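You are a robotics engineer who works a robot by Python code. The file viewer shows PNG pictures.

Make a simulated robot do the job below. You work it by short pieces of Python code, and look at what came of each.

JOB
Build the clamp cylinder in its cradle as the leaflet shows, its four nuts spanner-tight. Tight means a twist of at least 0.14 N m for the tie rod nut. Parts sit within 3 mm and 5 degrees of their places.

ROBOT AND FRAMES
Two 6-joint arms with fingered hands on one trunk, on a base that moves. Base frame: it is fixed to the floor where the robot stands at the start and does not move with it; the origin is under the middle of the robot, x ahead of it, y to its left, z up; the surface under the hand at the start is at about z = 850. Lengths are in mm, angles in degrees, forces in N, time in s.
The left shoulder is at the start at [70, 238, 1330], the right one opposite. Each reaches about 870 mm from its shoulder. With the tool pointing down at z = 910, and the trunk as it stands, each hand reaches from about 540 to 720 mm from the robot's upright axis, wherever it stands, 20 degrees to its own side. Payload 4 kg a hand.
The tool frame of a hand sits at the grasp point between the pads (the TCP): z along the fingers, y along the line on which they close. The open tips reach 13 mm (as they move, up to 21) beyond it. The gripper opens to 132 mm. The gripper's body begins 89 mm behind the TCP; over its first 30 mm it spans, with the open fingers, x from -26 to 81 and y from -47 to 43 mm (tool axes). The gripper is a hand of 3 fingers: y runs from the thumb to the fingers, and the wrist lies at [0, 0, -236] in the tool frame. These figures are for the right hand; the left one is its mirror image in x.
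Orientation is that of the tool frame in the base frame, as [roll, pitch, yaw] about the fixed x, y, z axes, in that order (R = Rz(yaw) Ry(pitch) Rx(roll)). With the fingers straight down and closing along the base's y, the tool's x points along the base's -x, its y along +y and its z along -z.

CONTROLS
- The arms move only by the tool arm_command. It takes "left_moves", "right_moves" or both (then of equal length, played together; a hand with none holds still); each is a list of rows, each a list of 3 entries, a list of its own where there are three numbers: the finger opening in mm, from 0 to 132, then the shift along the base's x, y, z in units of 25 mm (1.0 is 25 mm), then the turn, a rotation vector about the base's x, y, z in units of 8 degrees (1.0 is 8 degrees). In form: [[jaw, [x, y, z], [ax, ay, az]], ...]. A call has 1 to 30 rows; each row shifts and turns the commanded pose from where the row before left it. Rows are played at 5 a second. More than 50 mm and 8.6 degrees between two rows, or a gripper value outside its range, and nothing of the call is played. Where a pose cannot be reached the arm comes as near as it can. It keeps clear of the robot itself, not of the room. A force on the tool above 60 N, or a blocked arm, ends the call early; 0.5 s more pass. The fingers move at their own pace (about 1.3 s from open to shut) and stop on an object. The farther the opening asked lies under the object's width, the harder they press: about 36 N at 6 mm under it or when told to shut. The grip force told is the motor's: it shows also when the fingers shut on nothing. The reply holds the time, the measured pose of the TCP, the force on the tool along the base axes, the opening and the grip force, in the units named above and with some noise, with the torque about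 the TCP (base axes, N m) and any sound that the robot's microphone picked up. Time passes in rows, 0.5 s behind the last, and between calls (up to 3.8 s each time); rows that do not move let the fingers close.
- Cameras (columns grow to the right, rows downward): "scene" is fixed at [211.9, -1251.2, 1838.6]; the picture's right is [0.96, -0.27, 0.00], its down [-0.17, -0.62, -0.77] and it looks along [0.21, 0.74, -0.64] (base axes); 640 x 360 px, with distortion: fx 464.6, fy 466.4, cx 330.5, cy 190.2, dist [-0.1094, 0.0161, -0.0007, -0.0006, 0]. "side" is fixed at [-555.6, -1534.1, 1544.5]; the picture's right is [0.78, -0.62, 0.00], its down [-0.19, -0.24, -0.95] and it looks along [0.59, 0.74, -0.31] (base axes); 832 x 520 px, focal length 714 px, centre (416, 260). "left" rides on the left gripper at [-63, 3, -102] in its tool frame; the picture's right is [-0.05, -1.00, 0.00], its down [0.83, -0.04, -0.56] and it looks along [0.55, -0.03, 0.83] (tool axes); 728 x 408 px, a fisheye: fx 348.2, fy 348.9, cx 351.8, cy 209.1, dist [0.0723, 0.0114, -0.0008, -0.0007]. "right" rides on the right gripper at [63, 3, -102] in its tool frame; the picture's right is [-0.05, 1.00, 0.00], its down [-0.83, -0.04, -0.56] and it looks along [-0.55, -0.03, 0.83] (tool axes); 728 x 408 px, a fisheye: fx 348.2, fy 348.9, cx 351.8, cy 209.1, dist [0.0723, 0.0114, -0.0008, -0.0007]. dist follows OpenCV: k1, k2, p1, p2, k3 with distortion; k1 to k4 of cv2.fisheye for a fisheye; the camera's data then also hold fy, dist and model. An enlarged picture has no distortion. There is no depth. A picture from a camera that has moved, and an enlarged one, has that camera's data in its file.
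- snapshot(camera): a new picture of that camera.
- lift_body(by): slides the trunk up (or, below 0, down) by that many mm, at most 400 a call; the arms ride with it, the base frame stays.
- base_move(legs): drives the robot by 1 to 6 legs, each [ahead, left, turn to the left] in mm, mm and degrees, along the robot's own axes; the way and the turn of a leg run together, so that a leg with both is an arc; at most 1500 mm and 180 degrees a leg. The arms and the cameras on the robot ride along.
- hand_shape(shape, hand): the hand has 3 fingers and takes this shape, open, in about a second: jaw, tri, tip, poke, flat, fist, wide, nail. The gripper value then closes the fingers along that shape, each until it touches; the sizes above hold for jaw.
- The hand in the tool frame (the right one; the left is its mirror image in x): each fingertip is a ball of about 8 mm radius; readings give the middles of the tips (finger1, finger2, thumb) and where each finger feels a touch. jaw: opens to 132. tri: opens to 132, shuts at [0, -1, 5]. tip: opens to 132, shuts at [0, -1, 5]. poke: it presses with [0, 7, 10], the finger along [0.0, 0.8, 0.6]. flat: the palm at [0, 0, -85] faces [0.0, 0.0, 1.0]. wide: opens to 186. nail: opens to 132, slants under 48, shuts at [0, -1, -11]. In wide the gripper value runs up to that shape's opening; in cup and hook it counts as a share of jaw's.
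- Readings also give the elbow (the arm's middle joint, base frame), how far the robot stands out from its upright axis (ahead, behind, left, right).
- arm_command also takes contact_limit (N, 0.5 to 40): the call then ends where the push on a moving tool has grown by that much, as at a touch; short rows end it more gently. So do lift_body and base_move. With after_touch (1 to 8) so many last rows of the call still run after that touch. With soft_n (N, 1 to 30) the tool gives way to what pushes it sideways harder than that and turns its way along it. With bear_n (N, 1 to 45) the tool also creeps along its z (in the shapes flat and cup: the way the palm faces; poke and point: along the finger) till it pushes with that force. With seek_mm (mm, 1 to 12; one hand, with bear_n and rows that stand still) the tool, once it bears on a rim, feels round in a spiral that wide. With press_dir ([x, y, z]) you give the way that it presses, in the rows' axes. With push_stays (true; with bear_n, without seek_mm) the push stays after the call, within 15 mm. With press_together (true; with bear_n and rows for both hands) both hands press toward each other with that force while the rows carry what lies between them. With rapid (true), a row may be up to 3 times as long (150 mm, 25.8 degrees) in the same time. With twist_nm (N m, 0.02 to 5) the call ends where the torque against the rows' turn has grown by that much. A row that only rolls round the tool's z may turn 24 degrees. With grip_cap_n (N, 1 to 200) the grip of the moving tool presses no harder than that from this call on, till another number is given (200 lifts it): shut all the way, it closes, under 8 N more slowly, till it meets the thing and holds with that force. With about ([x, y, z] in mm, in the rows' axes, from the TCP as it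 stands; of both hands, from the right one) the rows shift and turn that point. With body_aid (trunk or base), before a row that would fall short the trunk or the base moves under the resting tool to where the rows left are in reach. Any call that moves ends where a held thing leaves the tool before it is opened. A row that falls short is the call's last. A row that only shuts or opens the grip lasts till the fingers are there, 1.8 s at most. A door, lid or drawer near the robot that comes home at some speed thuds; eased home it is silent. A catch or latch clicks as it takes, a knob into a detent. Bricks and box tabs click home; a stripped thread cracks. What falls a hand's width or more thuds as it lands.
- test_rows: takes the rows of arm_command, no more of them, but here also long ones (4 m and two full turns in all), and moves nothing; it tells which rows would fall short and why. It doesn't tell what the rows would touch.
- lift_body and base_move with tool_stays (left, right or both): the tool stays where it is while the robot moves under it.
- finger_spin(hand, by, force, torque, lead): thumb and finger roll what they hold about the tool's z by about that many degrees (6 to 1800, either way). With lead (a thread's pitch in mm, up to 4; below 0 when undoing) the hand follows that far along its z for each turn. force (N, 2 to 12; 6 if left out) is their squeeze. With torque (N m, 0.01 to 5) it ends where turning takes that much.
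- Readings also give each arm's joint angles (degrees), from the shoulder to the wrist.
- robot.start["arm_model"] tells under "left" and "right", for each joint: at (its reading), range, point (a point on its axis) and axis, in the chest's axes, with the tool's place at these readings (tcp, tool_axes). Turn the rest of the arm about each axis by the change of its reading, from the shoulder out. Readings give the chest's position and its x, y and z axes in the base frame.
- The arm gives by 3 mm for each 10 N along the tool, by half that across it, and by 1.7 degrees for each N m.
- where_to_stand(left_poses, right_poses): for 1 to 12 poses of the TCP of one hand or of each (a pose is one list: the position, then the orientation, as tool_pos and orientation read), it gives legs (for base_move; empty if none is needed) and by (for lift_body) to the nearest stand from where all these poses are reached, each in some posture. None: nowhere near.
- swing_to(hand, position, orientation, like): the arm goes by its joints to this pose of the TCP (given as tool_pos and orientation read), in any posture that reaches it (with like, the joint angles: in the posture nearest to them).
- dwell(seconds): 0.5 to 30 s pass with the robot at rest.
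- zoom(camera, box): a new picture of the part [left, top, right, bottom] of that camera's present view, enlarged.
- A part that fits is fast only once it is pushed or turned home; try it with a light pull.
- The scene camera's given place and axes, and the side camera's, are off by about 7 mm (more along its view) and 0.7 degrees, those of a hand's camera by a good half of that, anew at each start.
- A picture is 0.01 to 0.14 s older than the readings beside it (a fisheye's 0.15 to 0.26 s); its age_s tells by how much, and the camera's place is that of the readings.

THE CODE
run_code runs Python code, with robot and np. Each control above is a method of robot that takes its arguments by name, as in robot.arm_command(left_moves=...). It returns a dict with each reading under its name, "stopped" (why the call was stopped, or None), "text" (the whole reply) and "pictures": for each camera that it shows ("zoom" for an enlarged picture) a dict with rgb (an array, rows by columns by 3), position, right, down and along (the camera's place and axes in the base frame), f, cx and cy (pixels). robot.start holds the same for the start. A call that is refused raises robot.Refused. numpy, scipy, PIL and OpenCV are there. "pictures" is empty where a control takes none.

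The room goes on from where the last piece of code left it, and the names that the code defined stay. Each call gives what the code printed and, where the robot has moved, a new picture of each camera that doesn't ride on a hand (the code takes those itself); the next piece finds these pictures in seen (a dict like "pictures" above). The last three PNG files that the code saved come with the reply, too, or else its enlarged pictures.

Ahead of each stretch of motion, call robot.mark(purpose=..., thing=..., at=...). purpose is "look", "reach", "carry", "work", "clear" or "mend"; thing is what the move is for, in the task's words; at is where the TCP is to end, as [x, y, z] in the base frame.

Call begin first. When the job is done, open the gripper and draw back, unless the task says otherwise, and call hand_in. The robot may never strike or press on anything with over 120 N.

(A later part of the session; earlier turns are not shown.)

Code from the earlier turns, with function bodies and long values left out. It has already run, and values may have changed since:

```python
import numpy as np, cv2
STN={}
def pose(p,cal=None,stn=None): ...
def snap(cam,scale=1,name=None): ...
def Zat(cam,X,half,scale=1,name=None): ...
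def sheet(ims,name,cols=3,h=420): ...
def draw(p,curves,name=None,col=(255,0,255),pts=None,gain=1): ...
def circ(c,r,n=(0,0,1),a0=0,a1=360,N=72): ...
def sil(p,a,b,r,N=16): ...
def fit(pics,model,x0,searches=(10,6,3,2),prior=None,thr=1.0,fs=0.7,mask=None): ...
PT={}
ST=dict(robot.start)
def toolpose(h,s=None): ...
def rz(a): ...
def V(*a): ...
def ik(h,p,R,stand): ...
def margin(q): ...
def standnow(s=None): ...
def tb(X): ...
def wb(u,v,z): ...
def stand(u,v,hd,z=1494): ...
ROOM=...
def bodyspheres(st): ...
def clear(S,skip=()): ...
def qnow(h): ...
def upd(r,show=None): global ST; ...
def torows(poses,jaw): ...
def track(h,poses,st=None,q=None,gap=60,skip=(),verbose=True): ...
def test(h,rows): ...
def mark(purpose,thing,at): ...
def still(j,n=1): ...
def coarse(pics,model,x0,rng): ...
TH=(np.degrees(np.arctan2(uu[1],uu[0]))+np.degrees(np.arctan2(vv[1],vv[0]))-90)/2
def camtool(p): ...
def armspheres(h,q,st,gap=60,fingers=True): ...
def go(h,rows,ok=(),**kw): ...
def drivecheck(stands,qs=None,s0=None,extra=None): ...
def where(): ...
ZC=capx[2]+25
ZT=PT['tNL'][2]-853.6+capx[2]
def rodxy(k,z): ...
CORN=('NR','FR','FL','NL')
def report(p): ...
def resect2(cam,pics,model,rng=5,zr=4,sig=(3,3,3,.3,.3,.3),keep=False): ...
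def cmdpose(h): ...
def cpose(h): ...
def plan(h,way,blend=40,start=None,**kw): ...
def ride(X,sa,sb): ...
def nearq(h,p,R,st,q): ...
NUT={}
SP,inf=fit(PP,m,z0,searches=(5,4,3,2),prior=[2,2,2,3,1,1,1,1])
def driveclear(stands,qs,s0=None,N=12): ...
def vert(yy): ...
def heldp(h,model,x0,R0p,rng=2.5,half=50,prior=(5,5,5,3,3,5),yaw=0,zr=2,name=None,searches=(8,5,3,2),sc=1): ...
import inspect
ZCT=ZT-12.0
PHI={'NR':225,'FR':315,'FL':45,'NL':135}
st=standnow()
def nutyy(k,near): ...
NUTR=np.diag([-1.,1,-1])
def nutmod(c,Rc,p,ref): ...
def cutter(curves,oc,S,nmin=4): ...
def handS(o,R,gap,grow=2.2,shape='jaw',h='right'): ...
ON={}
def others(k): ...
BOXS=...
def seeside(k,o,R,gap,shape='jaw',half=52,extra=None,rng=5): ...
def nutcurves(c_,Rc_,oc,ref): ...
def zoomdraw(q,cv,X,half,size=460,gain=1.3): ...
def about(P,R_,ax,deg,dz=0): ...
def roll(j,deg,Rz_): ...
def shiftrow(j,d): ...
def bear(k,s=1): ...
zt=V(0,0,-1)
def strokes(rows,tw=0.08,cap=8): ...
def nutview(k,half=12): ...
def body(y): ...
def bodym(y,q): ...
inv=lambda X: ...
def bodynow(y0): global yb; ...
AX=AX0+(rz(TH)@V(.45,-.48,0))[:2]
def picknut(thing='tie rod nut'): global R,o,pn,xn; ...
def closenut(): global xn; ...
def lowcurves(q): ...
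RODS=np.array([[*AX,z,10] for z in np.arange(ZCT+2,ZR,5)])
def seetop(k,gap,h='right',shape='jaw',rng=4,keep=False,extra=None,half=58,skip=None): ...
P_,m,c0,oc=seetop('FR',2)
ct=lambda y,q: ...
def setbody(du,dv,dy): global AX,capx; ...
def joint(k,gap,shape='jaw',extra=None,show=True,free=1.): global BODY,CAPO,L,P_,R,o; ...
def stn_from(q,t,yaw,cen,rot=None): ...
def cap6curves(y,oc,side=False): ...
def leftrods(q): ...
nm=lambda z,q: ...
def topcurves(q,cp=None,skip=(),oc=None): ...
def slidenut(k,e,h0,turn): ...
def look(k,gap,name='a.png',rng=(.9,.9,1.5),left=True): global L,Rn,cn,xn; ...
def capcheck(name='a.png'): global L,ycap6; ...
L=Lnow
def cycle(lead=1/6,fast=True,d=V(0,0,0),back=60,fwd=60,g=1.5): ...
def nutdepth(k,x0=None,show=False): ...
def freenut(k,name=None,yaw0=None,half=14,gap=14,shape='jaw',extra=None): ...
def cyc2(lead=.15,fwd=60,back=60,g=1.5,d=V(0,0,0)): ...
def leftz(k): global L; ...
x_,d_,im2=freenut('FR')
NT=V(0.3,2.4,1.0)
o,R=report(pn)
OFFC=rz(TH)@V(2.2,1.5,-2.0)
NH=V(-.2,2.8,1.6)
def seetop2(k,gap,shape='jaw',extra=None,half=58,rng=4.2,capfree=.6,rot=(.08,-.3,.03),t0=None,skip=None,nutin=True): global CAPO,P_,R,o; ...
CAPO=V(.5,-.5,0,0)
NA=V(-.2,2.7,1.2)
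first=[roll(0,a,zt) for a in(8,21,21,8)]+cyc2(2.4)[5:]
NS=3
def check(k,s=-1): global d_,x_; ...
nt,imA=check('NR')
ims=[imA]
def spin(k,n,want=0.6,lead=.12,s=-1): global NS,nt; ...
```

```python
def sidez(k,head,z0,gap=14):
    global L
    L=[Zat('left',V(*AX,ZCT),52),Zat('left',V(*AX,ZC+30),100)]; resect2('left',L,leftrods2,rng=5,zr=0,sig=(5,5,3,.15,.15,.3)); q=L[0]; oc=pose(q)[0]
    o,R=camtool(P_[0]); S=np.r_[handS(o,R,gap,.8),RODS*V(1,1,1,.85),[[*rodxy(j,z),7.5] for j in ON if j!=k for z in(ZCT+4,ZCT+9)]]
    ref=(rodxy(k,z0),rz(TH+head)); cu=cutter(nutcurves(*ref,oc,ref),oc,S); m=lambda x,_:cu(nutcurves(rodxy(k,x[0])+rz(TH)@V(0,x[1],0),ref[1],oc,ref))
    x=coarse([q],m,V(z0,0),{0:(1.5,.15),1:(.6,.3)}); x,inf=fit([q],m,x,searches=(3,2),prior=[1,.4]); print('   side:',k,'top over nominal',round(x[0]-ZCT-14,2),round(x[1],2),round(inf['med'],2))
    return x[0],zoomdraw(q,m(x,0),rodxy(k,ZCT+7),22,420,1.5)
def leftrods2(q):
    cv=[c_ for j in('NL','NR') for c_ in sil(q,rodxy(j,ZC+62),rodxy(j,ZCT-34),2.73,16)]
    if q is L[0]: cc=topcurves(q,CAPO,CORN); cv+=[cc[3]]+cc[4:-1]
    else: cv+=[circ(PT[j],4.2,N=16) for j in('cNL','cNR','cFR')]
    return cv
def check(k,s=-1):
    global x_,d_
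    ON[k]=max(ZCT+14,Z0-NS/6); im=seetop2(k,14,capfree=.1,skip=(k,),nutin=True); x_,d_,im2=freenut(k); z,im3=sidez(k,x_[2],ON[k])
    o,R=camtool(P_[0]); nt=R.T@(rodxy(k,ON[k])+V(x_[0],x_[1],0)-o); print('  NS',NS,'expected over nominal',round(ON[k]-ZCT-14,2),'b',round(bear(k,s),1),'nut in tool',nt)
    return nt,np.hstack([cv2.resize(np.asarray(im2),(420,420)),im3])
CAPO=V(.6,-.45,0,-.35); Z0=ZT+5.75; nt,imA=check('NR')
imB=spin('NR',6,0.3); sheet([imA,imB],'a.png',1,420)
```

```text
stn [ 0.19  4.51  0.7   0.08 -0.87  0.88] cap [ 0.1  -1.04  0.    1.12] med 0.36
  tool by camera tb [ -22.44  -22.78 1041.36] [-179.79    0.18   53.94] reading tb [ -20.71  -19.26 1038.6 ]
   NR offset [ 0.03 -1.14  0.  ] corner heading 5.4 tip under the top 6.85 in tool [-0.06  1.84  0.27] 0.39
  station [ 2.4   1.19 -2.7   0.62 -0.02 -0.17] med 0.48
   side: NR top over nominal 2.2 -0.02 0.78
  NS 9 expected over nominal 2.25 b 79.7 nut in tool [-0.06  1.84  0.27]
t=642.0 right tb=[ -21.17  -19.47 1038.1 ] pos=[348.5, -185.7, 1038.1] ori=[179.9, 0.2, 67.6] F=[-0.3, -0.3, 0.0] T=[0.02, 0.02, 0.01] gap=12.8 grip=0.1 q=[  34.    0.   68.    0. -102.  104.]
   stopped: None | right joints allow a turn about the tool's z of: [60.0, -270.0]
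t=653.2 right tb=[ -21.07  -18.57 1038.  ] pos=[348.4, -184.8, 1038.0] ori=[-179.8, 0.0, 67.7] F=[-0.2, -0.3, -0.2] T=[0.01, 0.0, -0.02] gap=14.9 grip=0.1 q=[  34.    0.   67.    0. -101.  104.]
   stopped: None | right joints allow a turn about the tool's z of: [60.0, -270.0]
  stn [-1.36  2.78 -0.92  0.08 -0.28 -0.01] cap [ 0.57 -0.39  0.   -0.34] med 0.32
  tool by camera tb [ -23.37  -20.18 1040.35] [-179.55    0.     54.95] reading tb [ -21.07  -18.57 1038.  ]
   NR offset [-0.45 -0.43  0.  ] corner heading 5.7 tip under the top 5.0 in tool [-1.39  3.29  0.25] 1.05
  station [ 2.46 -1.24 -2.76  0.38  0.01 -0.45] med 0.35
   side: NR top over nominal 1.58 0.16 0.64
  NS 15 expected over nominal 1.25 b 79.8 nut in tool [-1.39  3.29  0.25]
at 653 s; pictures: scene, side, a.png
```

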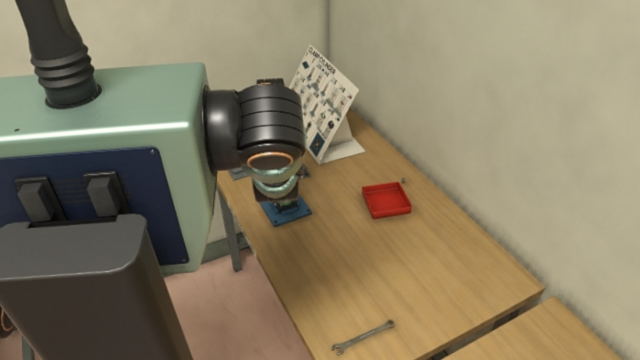

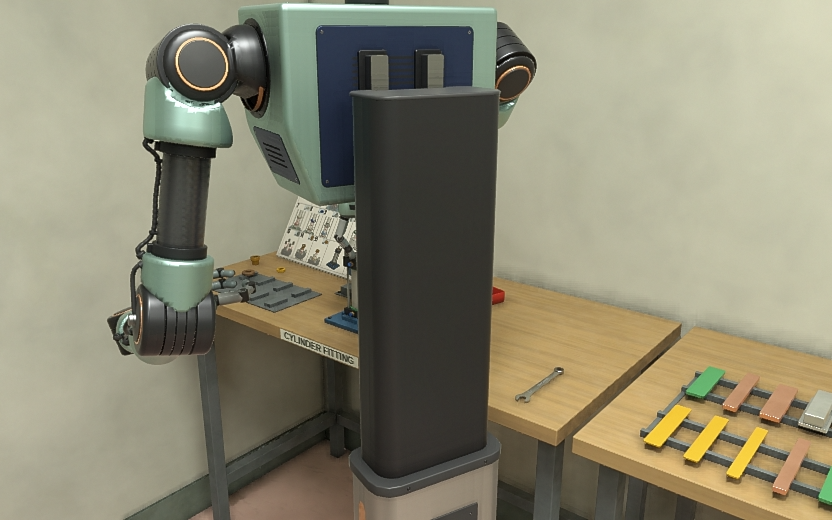

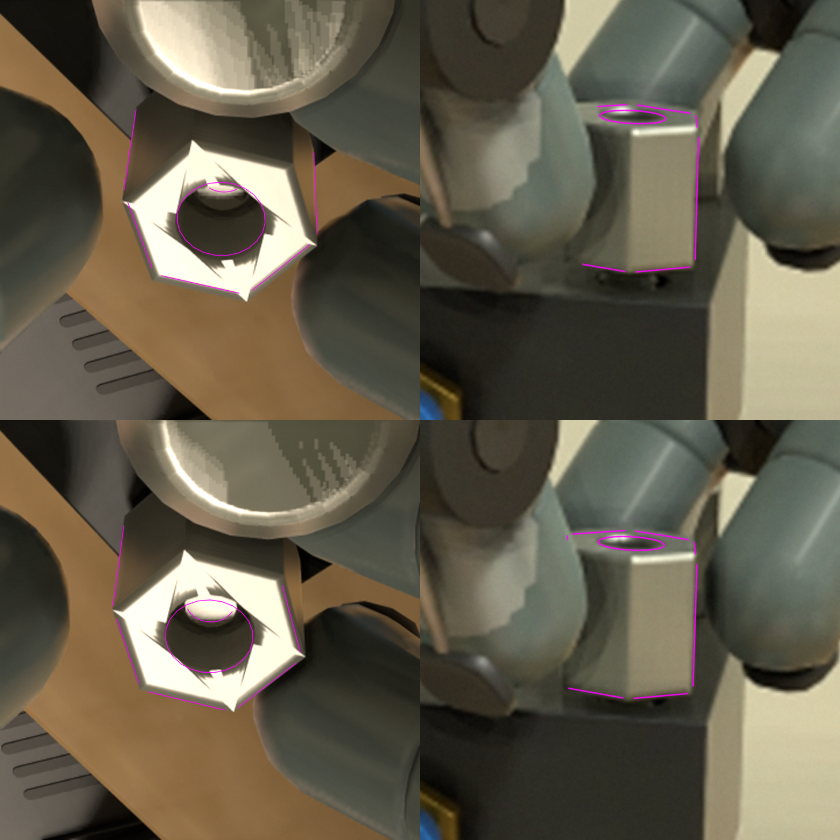

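```python
imB=spin('NR',6,0.3,lead=.08); sheet([imB],'a.png',1,420)
```

```text
t=663.9 right tb=[ -20.99  -18.69 1037.7 ] pos=[348.5, -184.9, 1037.7] ori=[179.8, 0.0, 67.8] F=[-0.9, 0.0, -0.5] T=[-0.01, -0.01, -0.01] gap=12.8 grip=0.1 q=[  34.   -0.   67.   -0. -101.  104.]
   stopped: None | right joints allow a turn about the tool's z of: [60.0, -270.0]
t=674.9 right tb=[ -22.41  -20.01 1037.6 ] pos=[347.4, -186.5, 1037.6] ori=[-179.7, 0.2, 67.7] F=[-0.1, 0.2, -0.2] T=[0.01, -0.01, 0.03] gap=12.7 grip=0.1 q=[  34.    0.   68.    1. -102.  104.]
   stopped: None | right joints allow a turn about the tool's z of: [60.0, -270.0]
  stn [-2.17  3.88 -0.81  0.08 -0.49  0.31] cap [ 0.46 -0.39  0.   -0.35] med 0.37
  tool by camera tb [ -23.55  -22.27 1040.7 ] [-179.46    0.19   54.73] reading tb [ -22.41  -20.01 1037.6 ]
   NR offset [0.11 0.09 0.  ] corner heading 4.3 tip under the top 2.45 in tool [1.18 2.4  1.59] 0.74
  station [ 2.58 -1.66 -2.6   0.36  0.   -0.46] med 0.4
   side: NR top over nominal 0.47 0.2 0.49
  NS 21 expected over nominal 0.25 b 79.8 nut in tool [1.18 2.4  1.59]
at 675 s; pictures: scene, side, a.png
```

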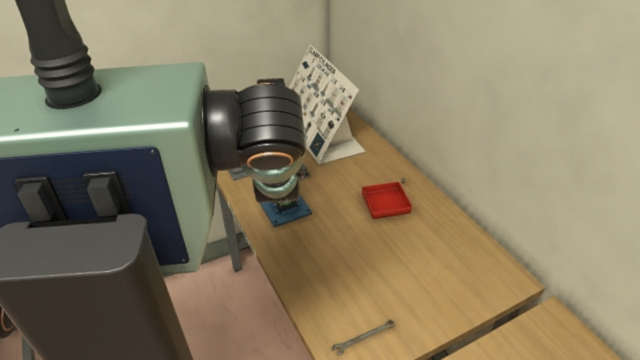

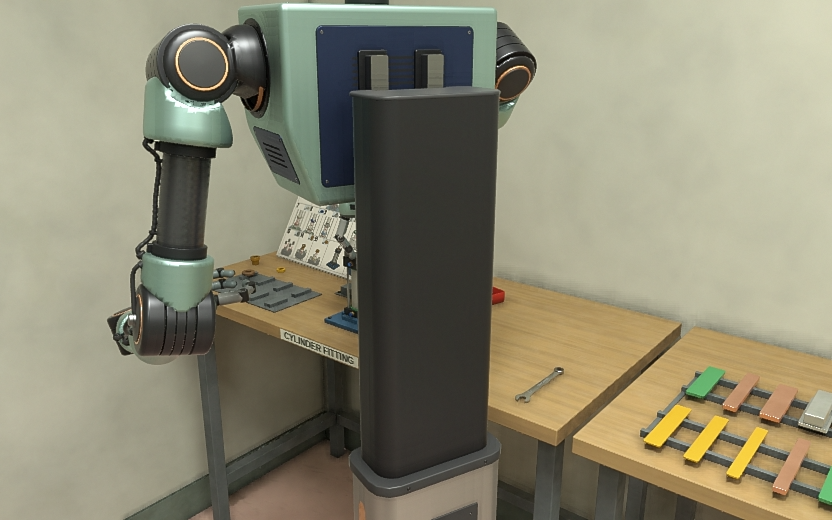

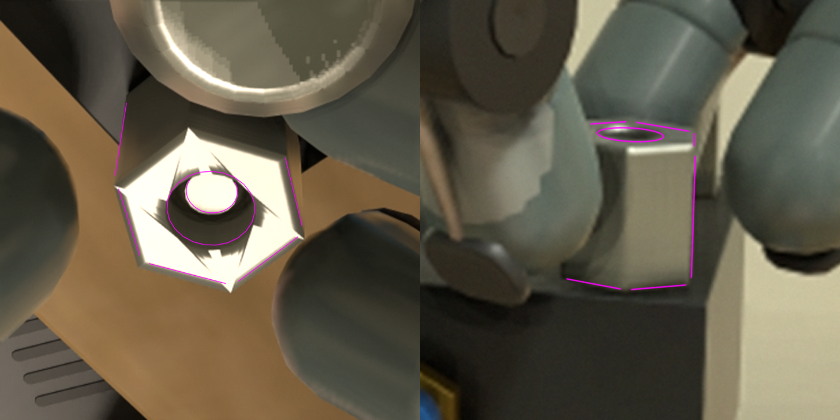

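```python
o,R=camtool(P_[0])
strokes([shiftrow(14,R@V(.6,0,.6))]+cyc2(.05)+cyc2()[:6],tw=.1,cap=8); NS+=2
nt,imB=check('NR'); sheet([imB],'a.png',1,420)
```

```text
t=681.0 right tb=[ -17.69  -18.09 1038.  ] pos=[351.6, -183.6, 1038.0] ori=[179.9, 0.0, 7.4] F=[-0.2, 0.3, 0.2] T=[0.02, 0.0, 0.0] gap=13.7 grip=0.2 q=[  34.    0.   67.    0. -101.  164.]
   stopped: None | right joints allow a turn about the tool's z of: [0.0, -330.0]
  stn [ 1.93  3.87  0.99  0.08 -0.25 -0.05] cap [ 0.62 -0.68  0.   -0.36] med 0.34
  tool by camera tb [ -21.    -20.47 1039.91] [-179.73   -0.11   -5.19] reading tb [ -17.69  -18.09 1038.  ]
   NR offset [-0.41  0.24  0.  ] corner heading 2.9 tip under the top 3.05 in tool [-0.26  2.1   1.07] 1.05
  station [ 2.5   0.21 -3.76  0.51 -0.01 -0.14] med 0.32
   side: NR top over nominal 0.38 -0.13 0.74
  NS 23 expected over nominal 0.0 b 140.1 nut in tool [-0.26  2.1   1.07]
at 681 s; pictures: scene, side, a.png
```

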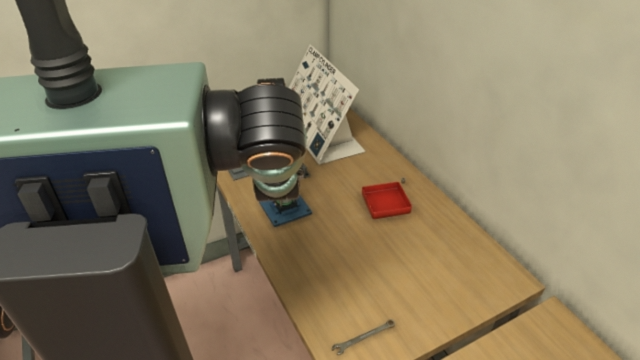

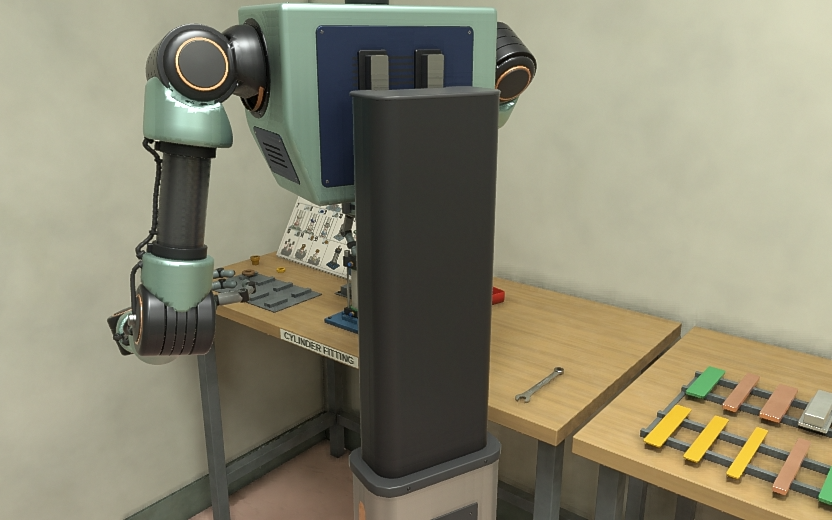

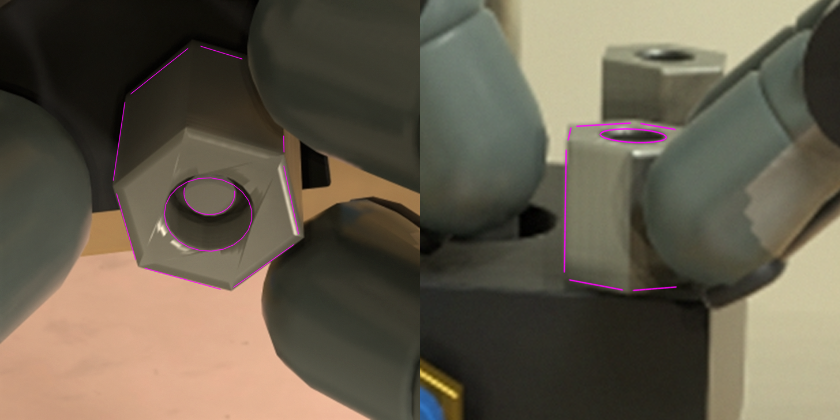

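```python
ims=[]
for k,hd in(('NL',None),('NR',2.9),('FR',1.1)):
    if hd is None: xx,dd,im=freenut(k); hd=xx[2]
    z,im=sidez(k,hd,ON[k]); ims.append(im)
sheet(ims,'a.png',3,420)
```

```text
Traceback (most recent call last):
  File "code272", line 3, in <module>
    if hd is None: xx,dd,im=freenut(k); hd=xx[2]
                            ~~~~~~~^^^
  File "code256", line 10, in freenut
    C=[(score2(q,*flat(mk(a)(V(dx,dy,a),0)),pose(q),2.5),a,dx,dy) for a in range(0,60,4) for dx in(-.8,-.4,0,.4,.8) for dy in(-.8,-.4,0,.4,.8)]; _,a,dx,dy=max(C)
                  ~~~~^^^^^^^^^^^^^^^^^^^^^
  File "code99", line 9, in flat
    X=np.concatenate(cv); T=np.concatenate([np.gradient(c,axis=0) for c in cv]); return X,T/np.linalg.norm(T,axis=1)[:,None]*.1
ValueError: need at least one array to concatenate
at 681 s; pictures: 1564_zoom.png
```

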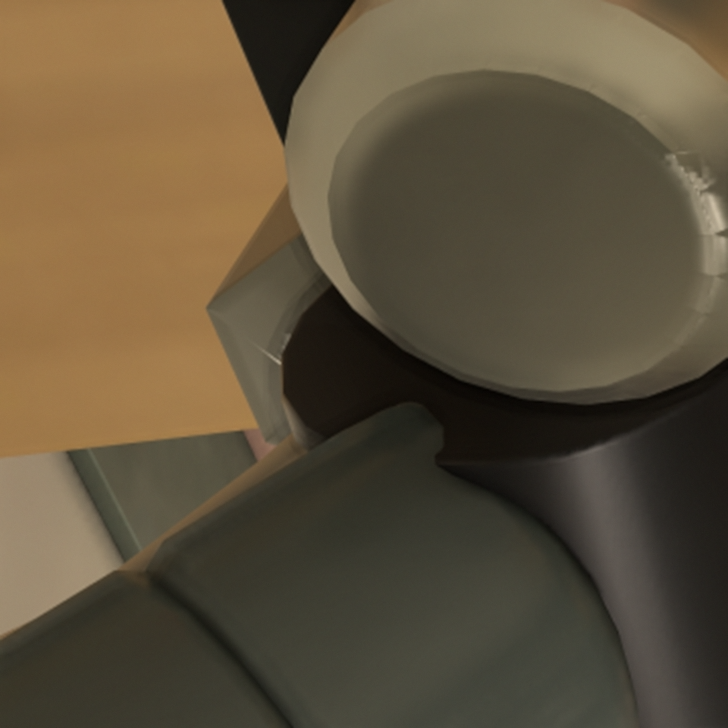

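```python
q=L[0]; cv=[circ(rodxy(j,ZCT+14),3.3,N=30) for j in ON]
sheet([zoomdraw(q,cv,rodxy(j,ZCT+9),13,440,1.5) for j in('NL','NR','FR')],'a.png',3,440)
```

```text
at 681 s; pictures: a.png
```

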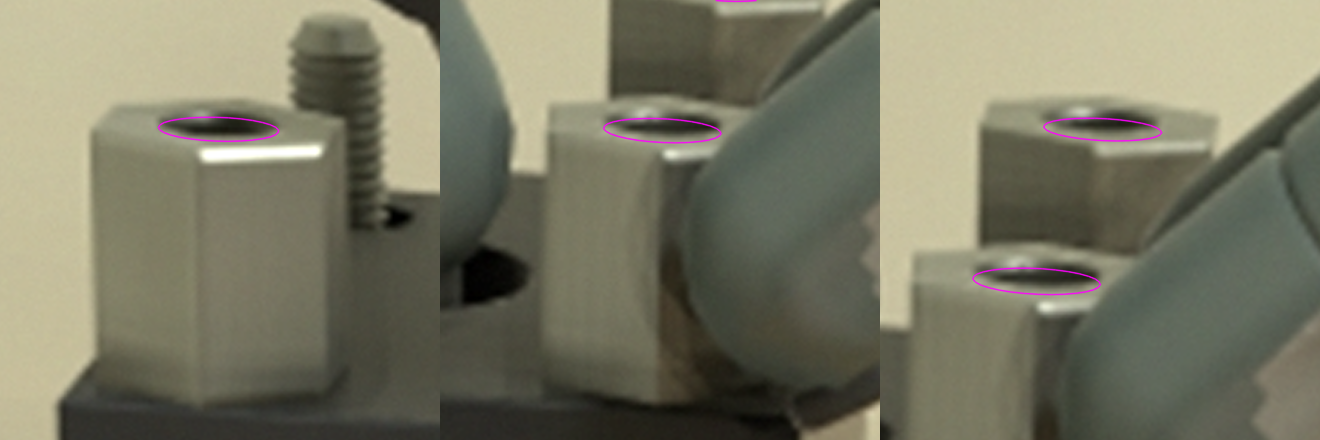

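```python
ON['NR']=ZCT+14.2; ON['FR']=ZCT+14.4; ON['NL']=ZCT+14.05
print(where(), standnow()); 
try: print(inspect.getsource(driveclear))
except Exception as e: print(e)
print(bodyspheres(standnow()).round(0) if hasattr(bodyspheres(standnow()),'round') else bodyspheres(standnow()))
c=drivecheck.__code__; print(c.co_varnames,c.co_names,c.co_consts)
D=V(*NUT['D'][:3]); res=[]
for u in(-453,-430,-410,-395):
  for v in(-420,-360,-300,-240,-180):
    for hd in(50,60,69.5,80,90):
      for z in(1492,1400,1330,1250):
        s_=stand(u,v,hd,z); so=ik('right',D+V(0,0,1),vert(20),s_)
        if not so: continue
        q=max(so,key=margin)
        if margin(q)>5 and q[2]>18: res.append((round(np.hypot(u+453,v+491)+abs(hd-69.5)*3+(1492-z)*.5),u,v,hd,z,q.round(0),clear(bodyspheres(s_))))
res.sort(key=lambda r:r[0])
for r in res[:25]: print(r)
```

```text
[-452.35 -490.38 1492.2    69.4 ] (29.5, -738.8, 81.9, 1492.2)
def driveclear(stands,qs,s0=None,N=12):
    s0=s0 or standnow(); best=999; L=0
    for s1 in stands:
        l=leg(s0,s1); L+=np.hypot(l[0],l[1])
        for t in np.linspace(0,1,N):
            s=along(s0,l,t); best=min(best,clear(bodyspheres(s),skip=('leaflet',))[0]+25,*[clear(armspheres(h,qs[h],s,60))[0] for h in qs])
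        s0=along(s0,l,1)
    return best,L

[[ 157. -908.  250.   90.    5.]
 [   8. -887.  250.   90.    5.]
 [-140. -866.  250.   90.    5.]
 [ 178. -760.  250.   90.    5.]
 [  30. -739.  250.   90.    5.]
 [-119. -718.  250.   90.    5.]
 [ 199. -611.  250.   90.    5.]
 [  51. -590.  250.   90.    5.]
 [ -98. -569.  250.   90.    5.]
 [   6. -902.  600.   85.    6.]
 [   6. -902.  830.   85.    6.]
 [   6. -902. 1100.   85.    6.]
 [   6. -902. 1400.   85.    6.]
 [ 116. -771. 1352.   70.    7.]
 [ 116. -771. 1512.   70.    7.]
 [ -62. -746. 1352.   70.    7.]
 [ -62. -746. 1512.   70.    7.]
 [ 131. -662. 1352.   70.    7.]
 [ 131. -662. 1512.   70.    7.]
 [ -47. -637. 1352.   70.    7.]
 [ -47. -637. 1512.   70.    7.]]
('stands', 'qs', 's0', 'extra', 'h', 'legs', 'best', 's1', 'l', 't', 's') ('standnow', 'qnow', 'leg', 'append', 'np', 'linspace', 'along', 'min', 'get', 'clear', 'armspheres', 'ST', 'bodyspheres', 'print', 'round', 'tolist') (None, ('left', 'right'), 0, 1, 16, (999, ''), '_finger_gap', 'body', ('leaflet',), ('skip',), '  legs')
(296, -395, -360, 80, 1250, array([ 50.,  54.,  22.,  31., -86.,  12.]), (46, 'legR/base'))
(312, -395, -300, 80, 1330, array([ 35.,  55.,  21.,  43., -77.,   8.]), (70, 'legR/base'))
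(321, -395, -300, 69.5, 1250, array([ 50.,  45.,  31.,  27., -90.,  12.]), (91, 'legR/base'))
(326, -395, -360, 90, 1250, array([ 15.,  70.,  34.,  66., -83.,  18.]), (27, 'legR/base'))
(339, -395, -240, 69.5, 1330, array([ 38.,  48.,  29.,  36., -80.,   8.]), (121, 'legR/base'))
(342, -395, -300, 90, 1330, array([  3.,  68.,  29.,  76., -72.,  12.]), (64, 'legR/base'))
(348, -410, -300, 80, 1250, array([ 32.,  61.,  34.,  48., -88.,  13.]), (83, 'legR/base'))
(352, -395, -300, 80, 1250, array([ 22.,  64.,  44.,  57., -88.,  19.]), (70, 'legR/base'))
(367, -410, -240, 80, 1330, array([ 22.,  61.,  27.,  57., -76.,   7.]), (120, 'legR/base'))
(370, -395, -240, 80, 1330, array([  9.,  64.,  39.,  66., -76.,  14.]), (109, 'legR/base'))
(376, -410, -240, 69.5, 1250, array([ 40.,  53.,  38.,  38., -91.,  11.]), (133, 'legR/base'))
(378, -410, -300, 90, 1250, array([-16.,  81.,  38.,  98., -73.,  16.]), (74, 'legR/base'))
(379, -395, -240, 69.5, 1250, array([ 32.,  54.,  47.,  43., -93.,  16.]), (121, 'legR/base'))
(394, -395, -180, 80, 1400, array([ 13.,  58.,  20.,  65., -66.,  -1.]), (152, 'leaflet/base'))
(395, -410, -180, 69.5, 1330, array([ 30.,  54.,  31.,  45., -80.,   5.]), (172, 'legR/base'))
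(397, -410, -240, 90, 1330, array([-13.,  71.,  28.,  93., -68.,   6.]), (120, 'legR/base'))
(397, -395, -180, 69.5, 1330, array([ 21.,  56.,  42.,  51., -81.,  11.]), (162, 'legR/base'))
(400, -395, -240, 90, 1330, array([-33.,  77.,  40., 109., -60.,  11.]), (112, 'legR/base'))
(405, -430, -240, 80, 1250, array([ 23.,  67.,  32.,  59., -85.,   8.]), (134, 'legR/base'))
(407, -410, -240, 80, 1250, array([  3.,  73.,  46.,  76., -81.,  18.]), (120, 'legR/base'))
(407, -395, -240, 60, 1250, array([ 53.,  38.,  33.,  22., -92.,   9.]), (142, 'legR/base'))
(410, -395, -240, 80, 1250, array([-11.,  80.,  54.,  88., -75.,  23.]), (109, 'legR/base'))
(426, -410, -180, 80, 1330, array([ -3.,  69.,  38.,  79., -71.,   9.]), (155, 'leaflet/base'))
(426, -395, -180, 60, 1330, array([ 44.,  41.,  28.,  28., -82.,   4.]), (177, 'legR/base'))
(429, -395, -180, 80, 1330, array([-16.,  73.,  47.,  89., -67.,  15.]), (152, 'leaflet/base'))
at 681 s; pictures: none, as the robot has not moved
```

```python
R2stand=standnow(); R3=stand(-395,-240,69.5,1492); R3low=stand(-395,-240,69.5,1310)
yyD=nutyy('D',80); RD_=vert(yyD); PD=V(*NUT['D'][:3])-RD_@NT
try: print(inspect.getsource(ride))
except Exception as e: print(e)
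Ppre=ride(PD+rz(TH)@V(-35,-10,55),R3low,R2stand); print(tb(Ppre))
P0,R0=cpose('right')
way=[(P0+V(0,0,20),R0),(wb(-15,-75,1064),vert(-88)),(wb(130,-210,1060),vert(-10)),(Ppre,RD_)]
ps=plan('right',way,blend=[12,35,90],v=32,w=8,acc=.3); out=track('right',ps,gap=16,skip=('table',)); rows=torows(ps,np.interp(np.arange(len(ps)),[0,5,len(ps)-2],[14,14,22])); test('right',rows)
print([clear(armspheres('right',nearq('right',a,b,st,qnow('right')),st,16),skip=('table',))[0] for (a,b) in ps[:8]])
qpre=nearq('right',Ppre,RD_,R2stand,V(30,50,40,40,-80,-50)); print(qpre)
legs=drivecheck([R3],{'right':qpre,'left':qnow('left')})
print(clear(armspheres('right',qpre,R3low,22)),clear(armspheres('left',qnow('left'),R3low,30)),clear(bodyspheres(R3low),skip=('leaflet',)))
```

```text
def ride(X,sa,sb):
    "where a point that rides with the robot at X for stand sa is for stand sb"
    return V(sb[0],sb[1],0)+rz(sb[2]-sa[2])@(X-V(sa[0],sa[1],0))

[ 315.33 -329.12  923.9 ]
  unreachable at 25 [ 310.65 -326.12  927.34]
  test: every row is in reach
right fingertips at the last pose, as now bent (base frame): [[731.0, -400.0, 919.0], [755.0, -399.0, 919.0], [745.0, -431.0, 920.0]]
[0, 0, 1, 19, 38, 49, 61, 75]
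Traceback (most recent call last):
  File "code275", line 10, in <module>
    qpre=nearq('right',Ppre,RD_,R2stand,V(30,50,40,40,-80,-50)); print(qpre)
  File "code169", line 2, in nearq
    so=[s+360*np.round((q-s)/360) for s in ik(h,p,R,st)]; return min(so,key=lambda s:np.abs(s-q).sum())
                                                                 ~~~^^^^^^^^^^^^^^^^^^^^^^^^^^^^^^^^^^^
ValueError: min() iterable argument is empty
at 681 s; pictures: scene, side
```

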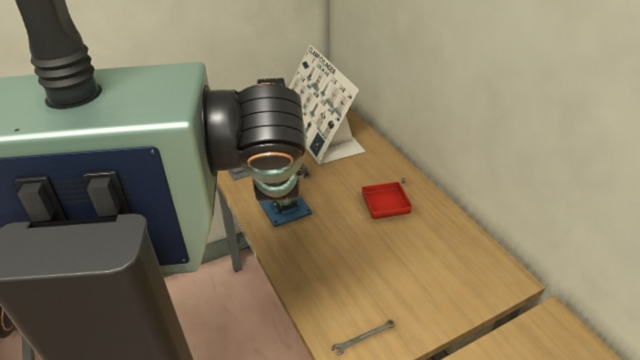

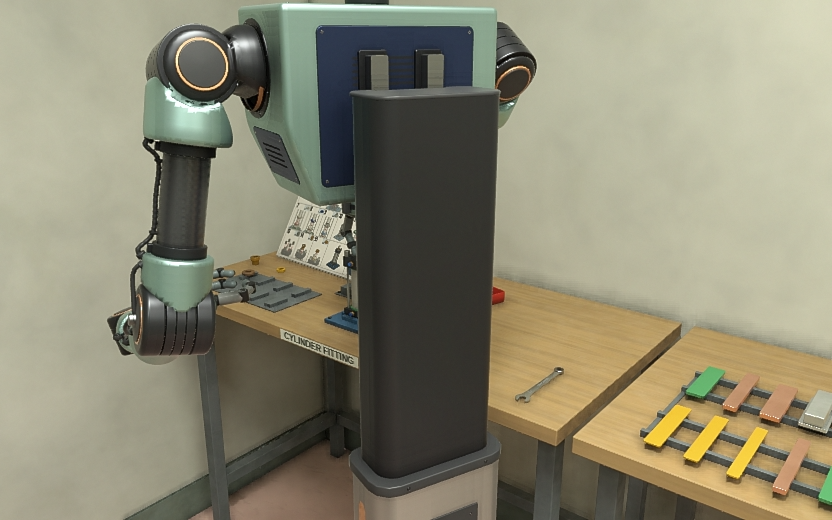

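```python
Ppre=Ppre+V(0,0,182)
way=[(P0+V(0,0,20),R0),(wb(-15,-75,1064),vert(-88)),(wb(130,-210,1075),vert(-10)),(Ppre,RD_)]
ps=plan('right',way,blend=[12,35,90],v=32,w=8,acc=.3); out=track('right',ps,gap=16,skip=('table',)); rows=torows(ps,np.interp(np.arange(len(ps)),[0,5,len(ps)-2],[14,14,22])); test('right',rows)
qpre=nearq('right',Ppre,RD_,R2stand,V(30,50,40,40,-80,-50)); print(qpre)
legs=drivecheck([R3],{'right':qpre,'left':qnow('left')})
print(clear(armspheres('right',qpre,R3low,22)),clear(armspheres('left',qnow('left'),R3low,30)),clear(bodyspheres(R3low),skip=('leaflet',)))
print([tb(a).round(0) for a,b in ps[:7]])
```

```text
26 rows; q min [  11.    0.   64.    0. -111.  -34.] max [ 36.  60.  92.  57. -92. 164.] end [ 16.  60.  64.  57. -92. -34.] margin 3.8 max step 10.9 clear (0, 'prod/finger')
  test: every row is in reach
right fingertips at the last pose, as now bent (base frame): [[731.0, -400.0, 1101.0], [755.0, -399.0, 1101.0], [745.0, -431.0, 1102.0]]
[ 15.62  60.46  63.5   56.96 -91.67 -33.56]
  legs [[254.6, 34.2, 0.1]] {'right': (54, 'cage/finger'), 'left': (219, 'bench3/upper'), 'body': (82, 'legR/base')}
(-9, 'cage/finger') (269, 'table/hand') (121, 'legR/base')
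[array([ -19.,  -18., 1037.]), array([ -19.,  -18., 1046.]), array([ -18.,  -29., 1058.]), array([ -16.,  -56., 1062.]), array([  -6.,  -83., 1065.]), array([   9.,  -97., 1066.]), array([  23., -111., 1067.])]
at 681 s; pictures: scene, side
```

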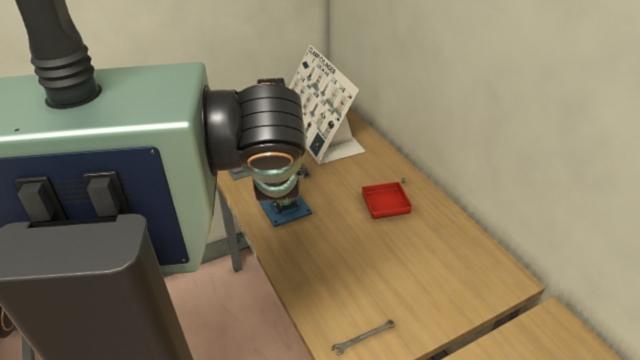

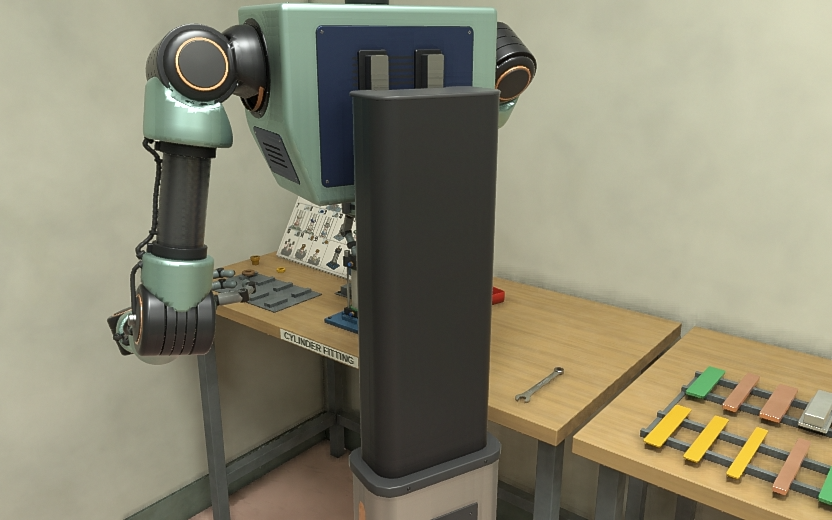

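```python
print(ROOM['prod'](np.array([[0,0,1050.],[365,-162,1050.]])))
def sdcage(P):
    d=np.abs(np.asarray(P)-V(.5,-.7,(866+1039)/2))-V(30,30,(1039-866)/2)
    return np.linalg.norm(np.maximum(d,0),axis=-1)+np.minimum(d.max(-1),0)
ROOM['cage']=sdcage
print([clear(armspheres('right',nearq('right',a,b,st,qnow('right')),st,16),skip=('table',)) for (a,b) in ps[:8]])
legs=drivecheck([R3],{'right':qpre,'left':qnow('left')})
print(clear(armspheres('right',qpre,R3low,22)),clear(armspheres('right',qpre,R3low,22),skip=('table','nuts','tray')))
```

```text
[ -7.9  391.08]
[(-15, 'cage/finger'), (-6, 'cage/finger'), (1, 'prod/finger'), (11, 'cage/finger'), (33, 'cage/finger'), (45, 'cage/finger'), (57, 'cage/finger'), (71, 'cage/finger')]
  legs [[254.6, 34.2, 0.1]] {'right': (80, 'wallB/cam'), 'left': (219, 'bench3/upper'), 'body': (82, 'legR/base')}
(27, 'tray/finger') (80, 'wallB/cam')
at 681 s; pictures: none, as the robot has not moved
```

```python
print(clear(armspheres('right',nearq('right',PD,RD_,R3low,qpre),R3low,22),skip=('table','nuts')),nearq('right',PD,RD_,R3low,qpre))
mark('reach','tie rod nut',PD)
go('right',rows)
r=robot.base_move(legs=legs); upd(r); print(where())
sN=standnow()
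for z in(1350,1330,1310,1290,1270):
    so=ik('right',PD,RD_,(sN[0],sN[1],sN[2],z)); print(z,[s.round(0) for s in so if margin(s)>0])
print(tb(toolpose('right')[0]))
```

```text
(17, 'tray/finger') [ 34.54  49.89  36.05  39.26 -84.52 -49.01]
t=687.2 right tb=[ 314.33 -328.75 1103.5 ] pos=[743.0, -415.0, 1103.5] ori=[-179.6, 0.2, -177.3] F=[-0.6, 0.3, -0.3] T=[0.0, 0.02, 0.0] gap=20.6 grip=0.0 q=[ 13.  62.  66.  59. -91. -32.]
   stopped: None | right joints allow a turn about the tool's z of: [200.0, -140.0]
[-390.55 -232.04 1492.5    69.5 ]
1350 [array([ 36.,  48.,  28.,  38., -78., -52.]), array([  36.,   48.,   28., -142.,   78.,  128.])]
1330 [array([ 32.,  50.,  36.,  41., -82., -49.]), array([  32.,   50.,   36., -139.,   82.,  131.])]
1310 [array([ 30.,  51.,  41.,  43., -85., -47.]), array([  30.,   51.,   41., -137.,   85.,  133.])]
1290 [array([ 29.,  53.,  45.,  45., -88., -45.]), array([  29.,   53.,   45., -135.,   88.,  135.])]
1270 [array([ 28.,  55.,  48.,  46., -91., -44.]), array([  28.,   55.,   48., -134.,   91.,  136.])]
[ 377.18  -68.89 1103.4 ]
at 690 s; pictures: scene, side
```

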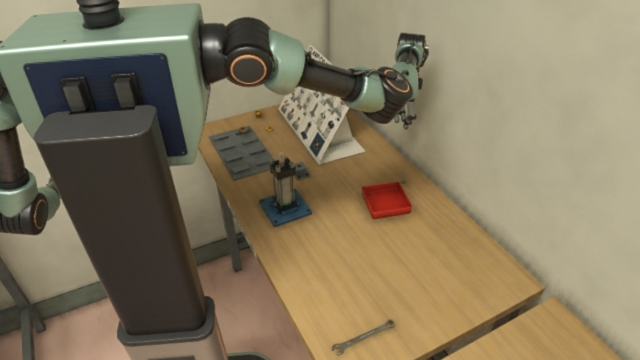

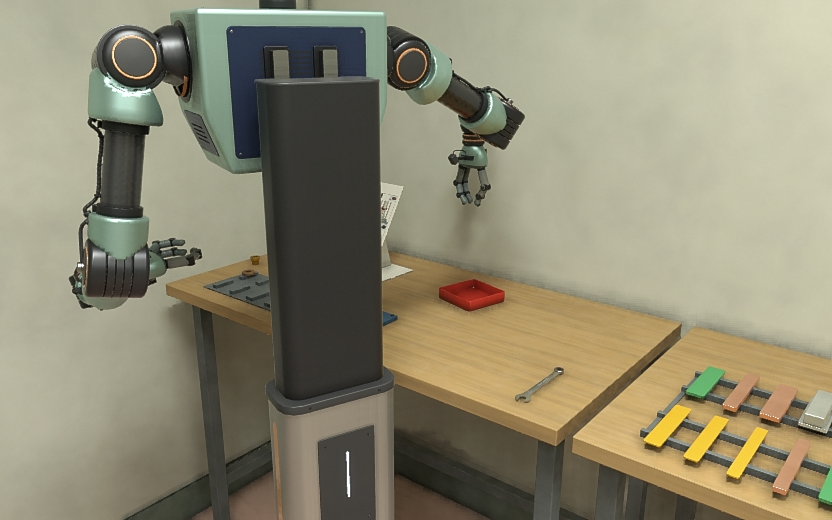

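```python
r=robot.lift_body(by=-160); upd(r); print(where()); st=standnow()
P0,R0=cpose('right'); PDc=PD+V(2,1,-1)
ps=plan('right',[(PDc+V(0,0,42),RD_),(PDc+V(0,0,23),RD_)],blend=15,v=22,acc=.35); track('right',ps,gap=22,skip=('table','nuts'))
go('right',torows(ps,22)+still(22,3))
xn,pn,im=heldp('right',nutmod,np.r_[0,2.4,23,0,0,0],NUTR,rng=8,half=22,prior=(5,5,3,1,1,8),yaw=6,zr=3)
xn,pn,im=heldp('right',nutmod,xn,NUTR,rng=1,half=16,prior=(5,5,3,1,1,8),zr=1); o,R=report(pn)
sheet([im,snap('right')['rgb']],'a.png',2,460)
```

```text
[-390.57 -232.13 1331.3    69.5 ]
  6 rows; q min [ 16.  51.  39.  42. -92. -48.] max [ 31.  60.  63.  56. -85. -34.] end [ 31.  51.  39.  42. -85. -48.] margin 23.1 max step 7.1 clear (20, 'tray/finger')
t=694.3 right tb=[406.14 -65.79 890.5 ] pos=[775.7, -138.4, 890.5] ori=[-179.8, 0.1, -177.1] F=[0.9, -0.2, -0.5] T=[-0.03, -0.03, 0.01] gap=20.6 grip=0.1 q=[ 28.  52.  44.  44. -86. -46.]
   stopped: None | left_mean force: [-0.34, 0.09, -0.14] | right_mean force: [0.16, -0.02, -0.02] | right joints allow a turn about the tool's z of: [210.0, -120.0]
  in tool [-2.72  5.28 23.23 -0.67  0.44 -0.65] med 0.37
  in tool [-2.75  5.25 23.35 -0.6   0.45 -0.63] med 0.32
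  tool by camera tb [408.85 -66.25 889.71] [-179.87    0.1   170.29] reading tb [406.14 -65.79 890.5 ]
at 694 s; pictures: scene, side, a.png
```

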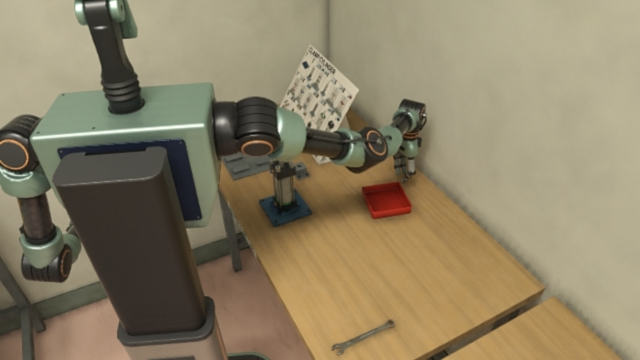

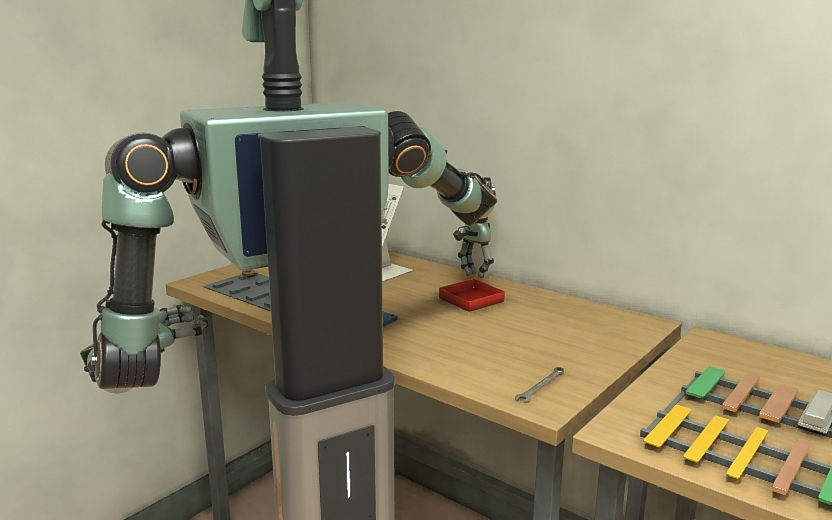

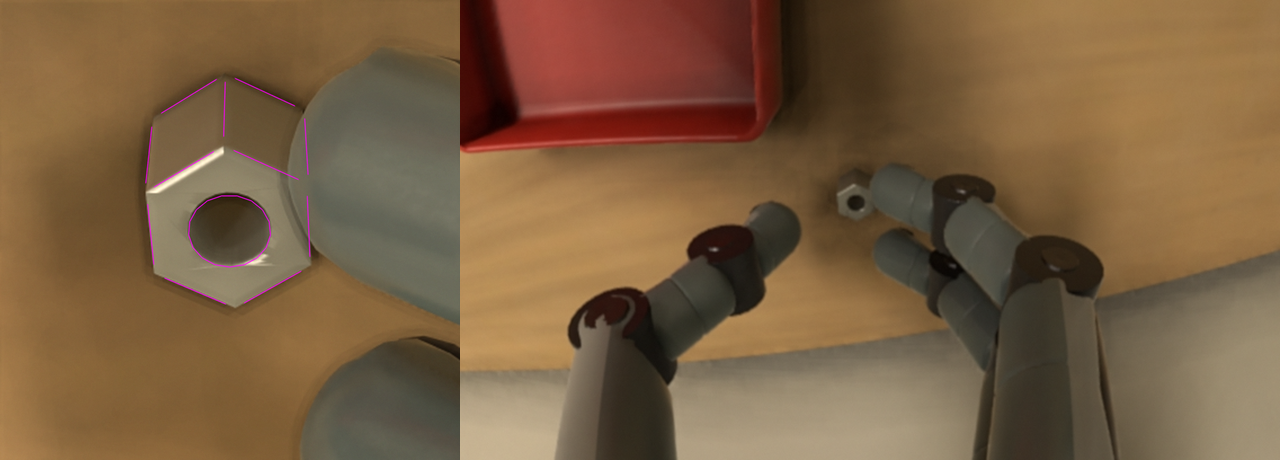

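```python
im=picknut(); im2=im
if np.abs(xn[:3]-NT).max()<2.4 and not ST['stopped']: im2=closenut()
print(ST['right_fingertips']); sheet([im,im2],'a.png',2,460)
```

```text
t=696.0 right tb=[411.12 -65.05 867.9 ] pos=[780.4, -136.6, 867.9] ori=[-179.6, 0.0, -176.7] F=[0.1, -0.5, -0.4] T=[0.02, -0.01, -0.01] gap=17.5 grip=0.1 q=[ 33.  50.  35.  40. -82. -50.]
   stopped: None | left_mean force: [0.32, -0.38, -0.04] | right_mean force: [0.06, 0.01, 0.35] | right joints allow a turn about the tool's z of: [220.0, -120.0]
  in tool [ 0.46  2.24  1.54 -0.69  0.34 -0.49] med 0.29
[-0.44 -0.28 -0.38]
t=697.9 right tb=[411.24 -64.97 867.5 ] pos=[780.5, -136.5, 867.5] ori=[-179.6, 0.0, -176.7] F=[-0.8, 0.6, 0.6] T=[-0.01, 0.01, 0.02] gap=4.9 grip=4.4 q=[ 33.  49.  35.  40. -82. -50.]
   stopped: None | left_mean force: [0.19, 0.24, -0.32] | right_mean force: [-0.09, 0.24, 0.3] | right_touch: [[6.0, 5.0, 5.4], [-5.9, 6.1, 4.7], [-0.5, -5.0, 4.4]] | right joints allow a turn about the tool's z of: [220.0, -120.0]
[[11.5, 7.8, 5.0], [-12.2, 8.9, 4.7], [0.6, -11.8, 4.1]]
at 698 s; pictures: scene, side, a.png
```

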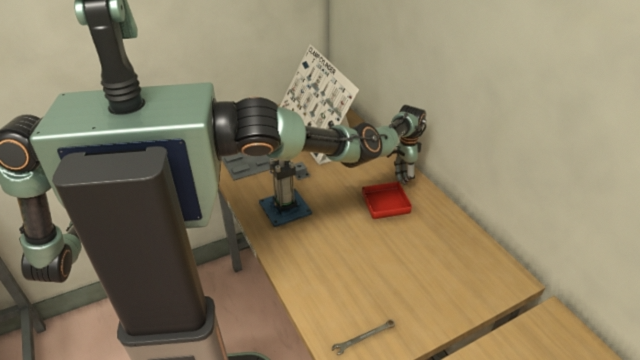

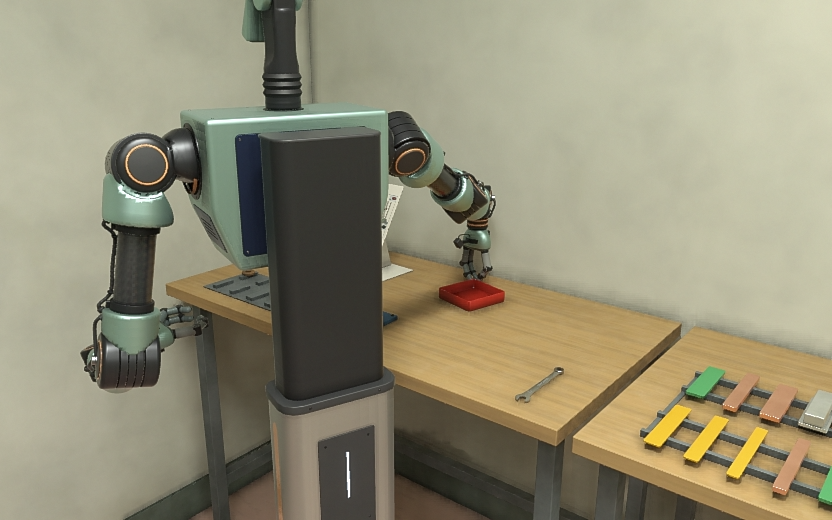

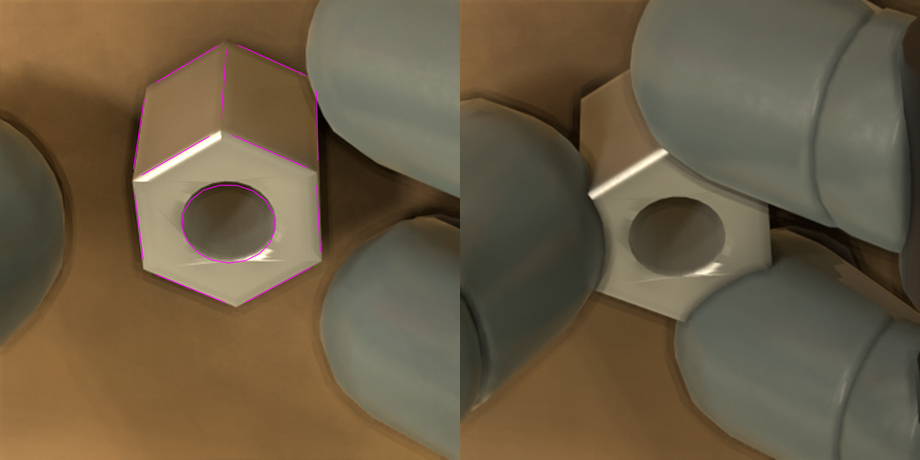

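```python
print(tb(SP[:3]),SP[3]-TH)
def spanpose(ring,th,Lh=50,zt=0): 
    "tool pose with the ring's axis Lh along the tool's +x, handle toward bench heading th"
    return ring+rz(TH+th)@V(Lh,0,0)+V(0,0,zt),vert(th+90)
def qm(P,R_,s_):
    so=[q for q in ik('right',P,R_,s_) if q[4]<0]
    if not so: return -99,None
    q=so[0].copy(); q[5]=(q[5]+180)%360-180; return min(margin(np.r_[q[:5],0]),q[2]-15),q
res=[]
for u in(-470,-453,-435):
  for v in(-520,-490,-460,-430):
    for hd in(62,69.5,76):
        s_=stand(u,v,hd,1492)
        m1=min(qm(*spanpose(rodxy(k,z),PHI[k]+a),s_)[0] for k in CORN for a in(-75,-35,0,35,75) for z in(1028,1052))
        m2=min(qm(*spanpose(V(SP[0],SP[1],z),SP[3]-TH+180),s_)[0] for z in(852,900)); q=qm(*spanpose(V(SP[0],SP[1],852),SP[3]-TH+180),s_)[1]
        res.append((round(min(m1,m2),1),round(m1,1),round(m2,1),u,v,hd,None if q is None else q.round(0),clear(bodyspheres(s_),skip=('leaflet',))))
res.sort(key=lambda r:-r[0])
for r in res[:12]: print(r)
print([r for r in res if r[3:6]==(-453,-490,69.5)])
```

```text
[  57.76 -517.36  862.62] -1.4277672021740546
(2.2, 2.2, 2.2, -435, -460, 69.5, array([-54.,  43., 101.,  35., -45., 171.]), (72, 'legR/base'))
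(-1.7, 4.0, -1.7, -435, -490, 76, array([-57.,  43., 101.,  34., -42., 179.]), (64, 'legR/base'))
(-3.7, 1.6, -3.7, -435, -430, 69.5, array([-58.,  45., 100.,  36., -40., 172.]), (84, 'legR/base'))
(-4.0, 2.2, -4.0, -453, -430, 69.5, array([-57.,  47.,  98.,  40., -39., 170.]), (100, 'legR/base'))
(-4.2, 2.7, -4.2, -470, -430, 69.5, array([-56.,  49.,  96.,  43., -38., 168.]), (115, 'legR/base'))
(-5.6, -5.6, 8.1, -435, -430, 62, array([-49.,  42., 100.,  35., -50., 163.]), (84, 'legR/base'))
(-6.9, 2.2, -6.9, -435, -460, 76, array([-61.,  44., 100.,  34., -37., 179.]), (73, 'legR/base'))
(-7.7, 2.9, -7.7, -453, -460, 76, array([-61.,  47.,  98.,  38., -35., 178.]), (90, 'legR/base'))
(-8.4, 3.7, -8.4, -470, -460, 76, array([-60.,  49.,  96.,  42., -34., 176.]), (106, 'legR/base'))
(-11.4, 0.9, -11.4, -435, -430, 76, array([-65.,  45.,  99.,  35., -32., 179.]), (87, 'legR/base'))
(-12.2, 1.8, -12.2, -453, -430, 76, array([-64.,  48.,  97.,  39., -31., 177.]), (103, 'legR/base'))
(-12.9, 2.8, -12.9, -470, -430, 76, array([-64.,  50.,  95.,  43., -29., 175.]), (118, 'legR/base'))
[(-99, -99, 8.5, -453, -490, 69.5, array([-48.,  43.,  99.,  37., -49., 169.]), (84, 'legR/base'))]
at 698 s; pictures: none, as the robot has not moved
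```

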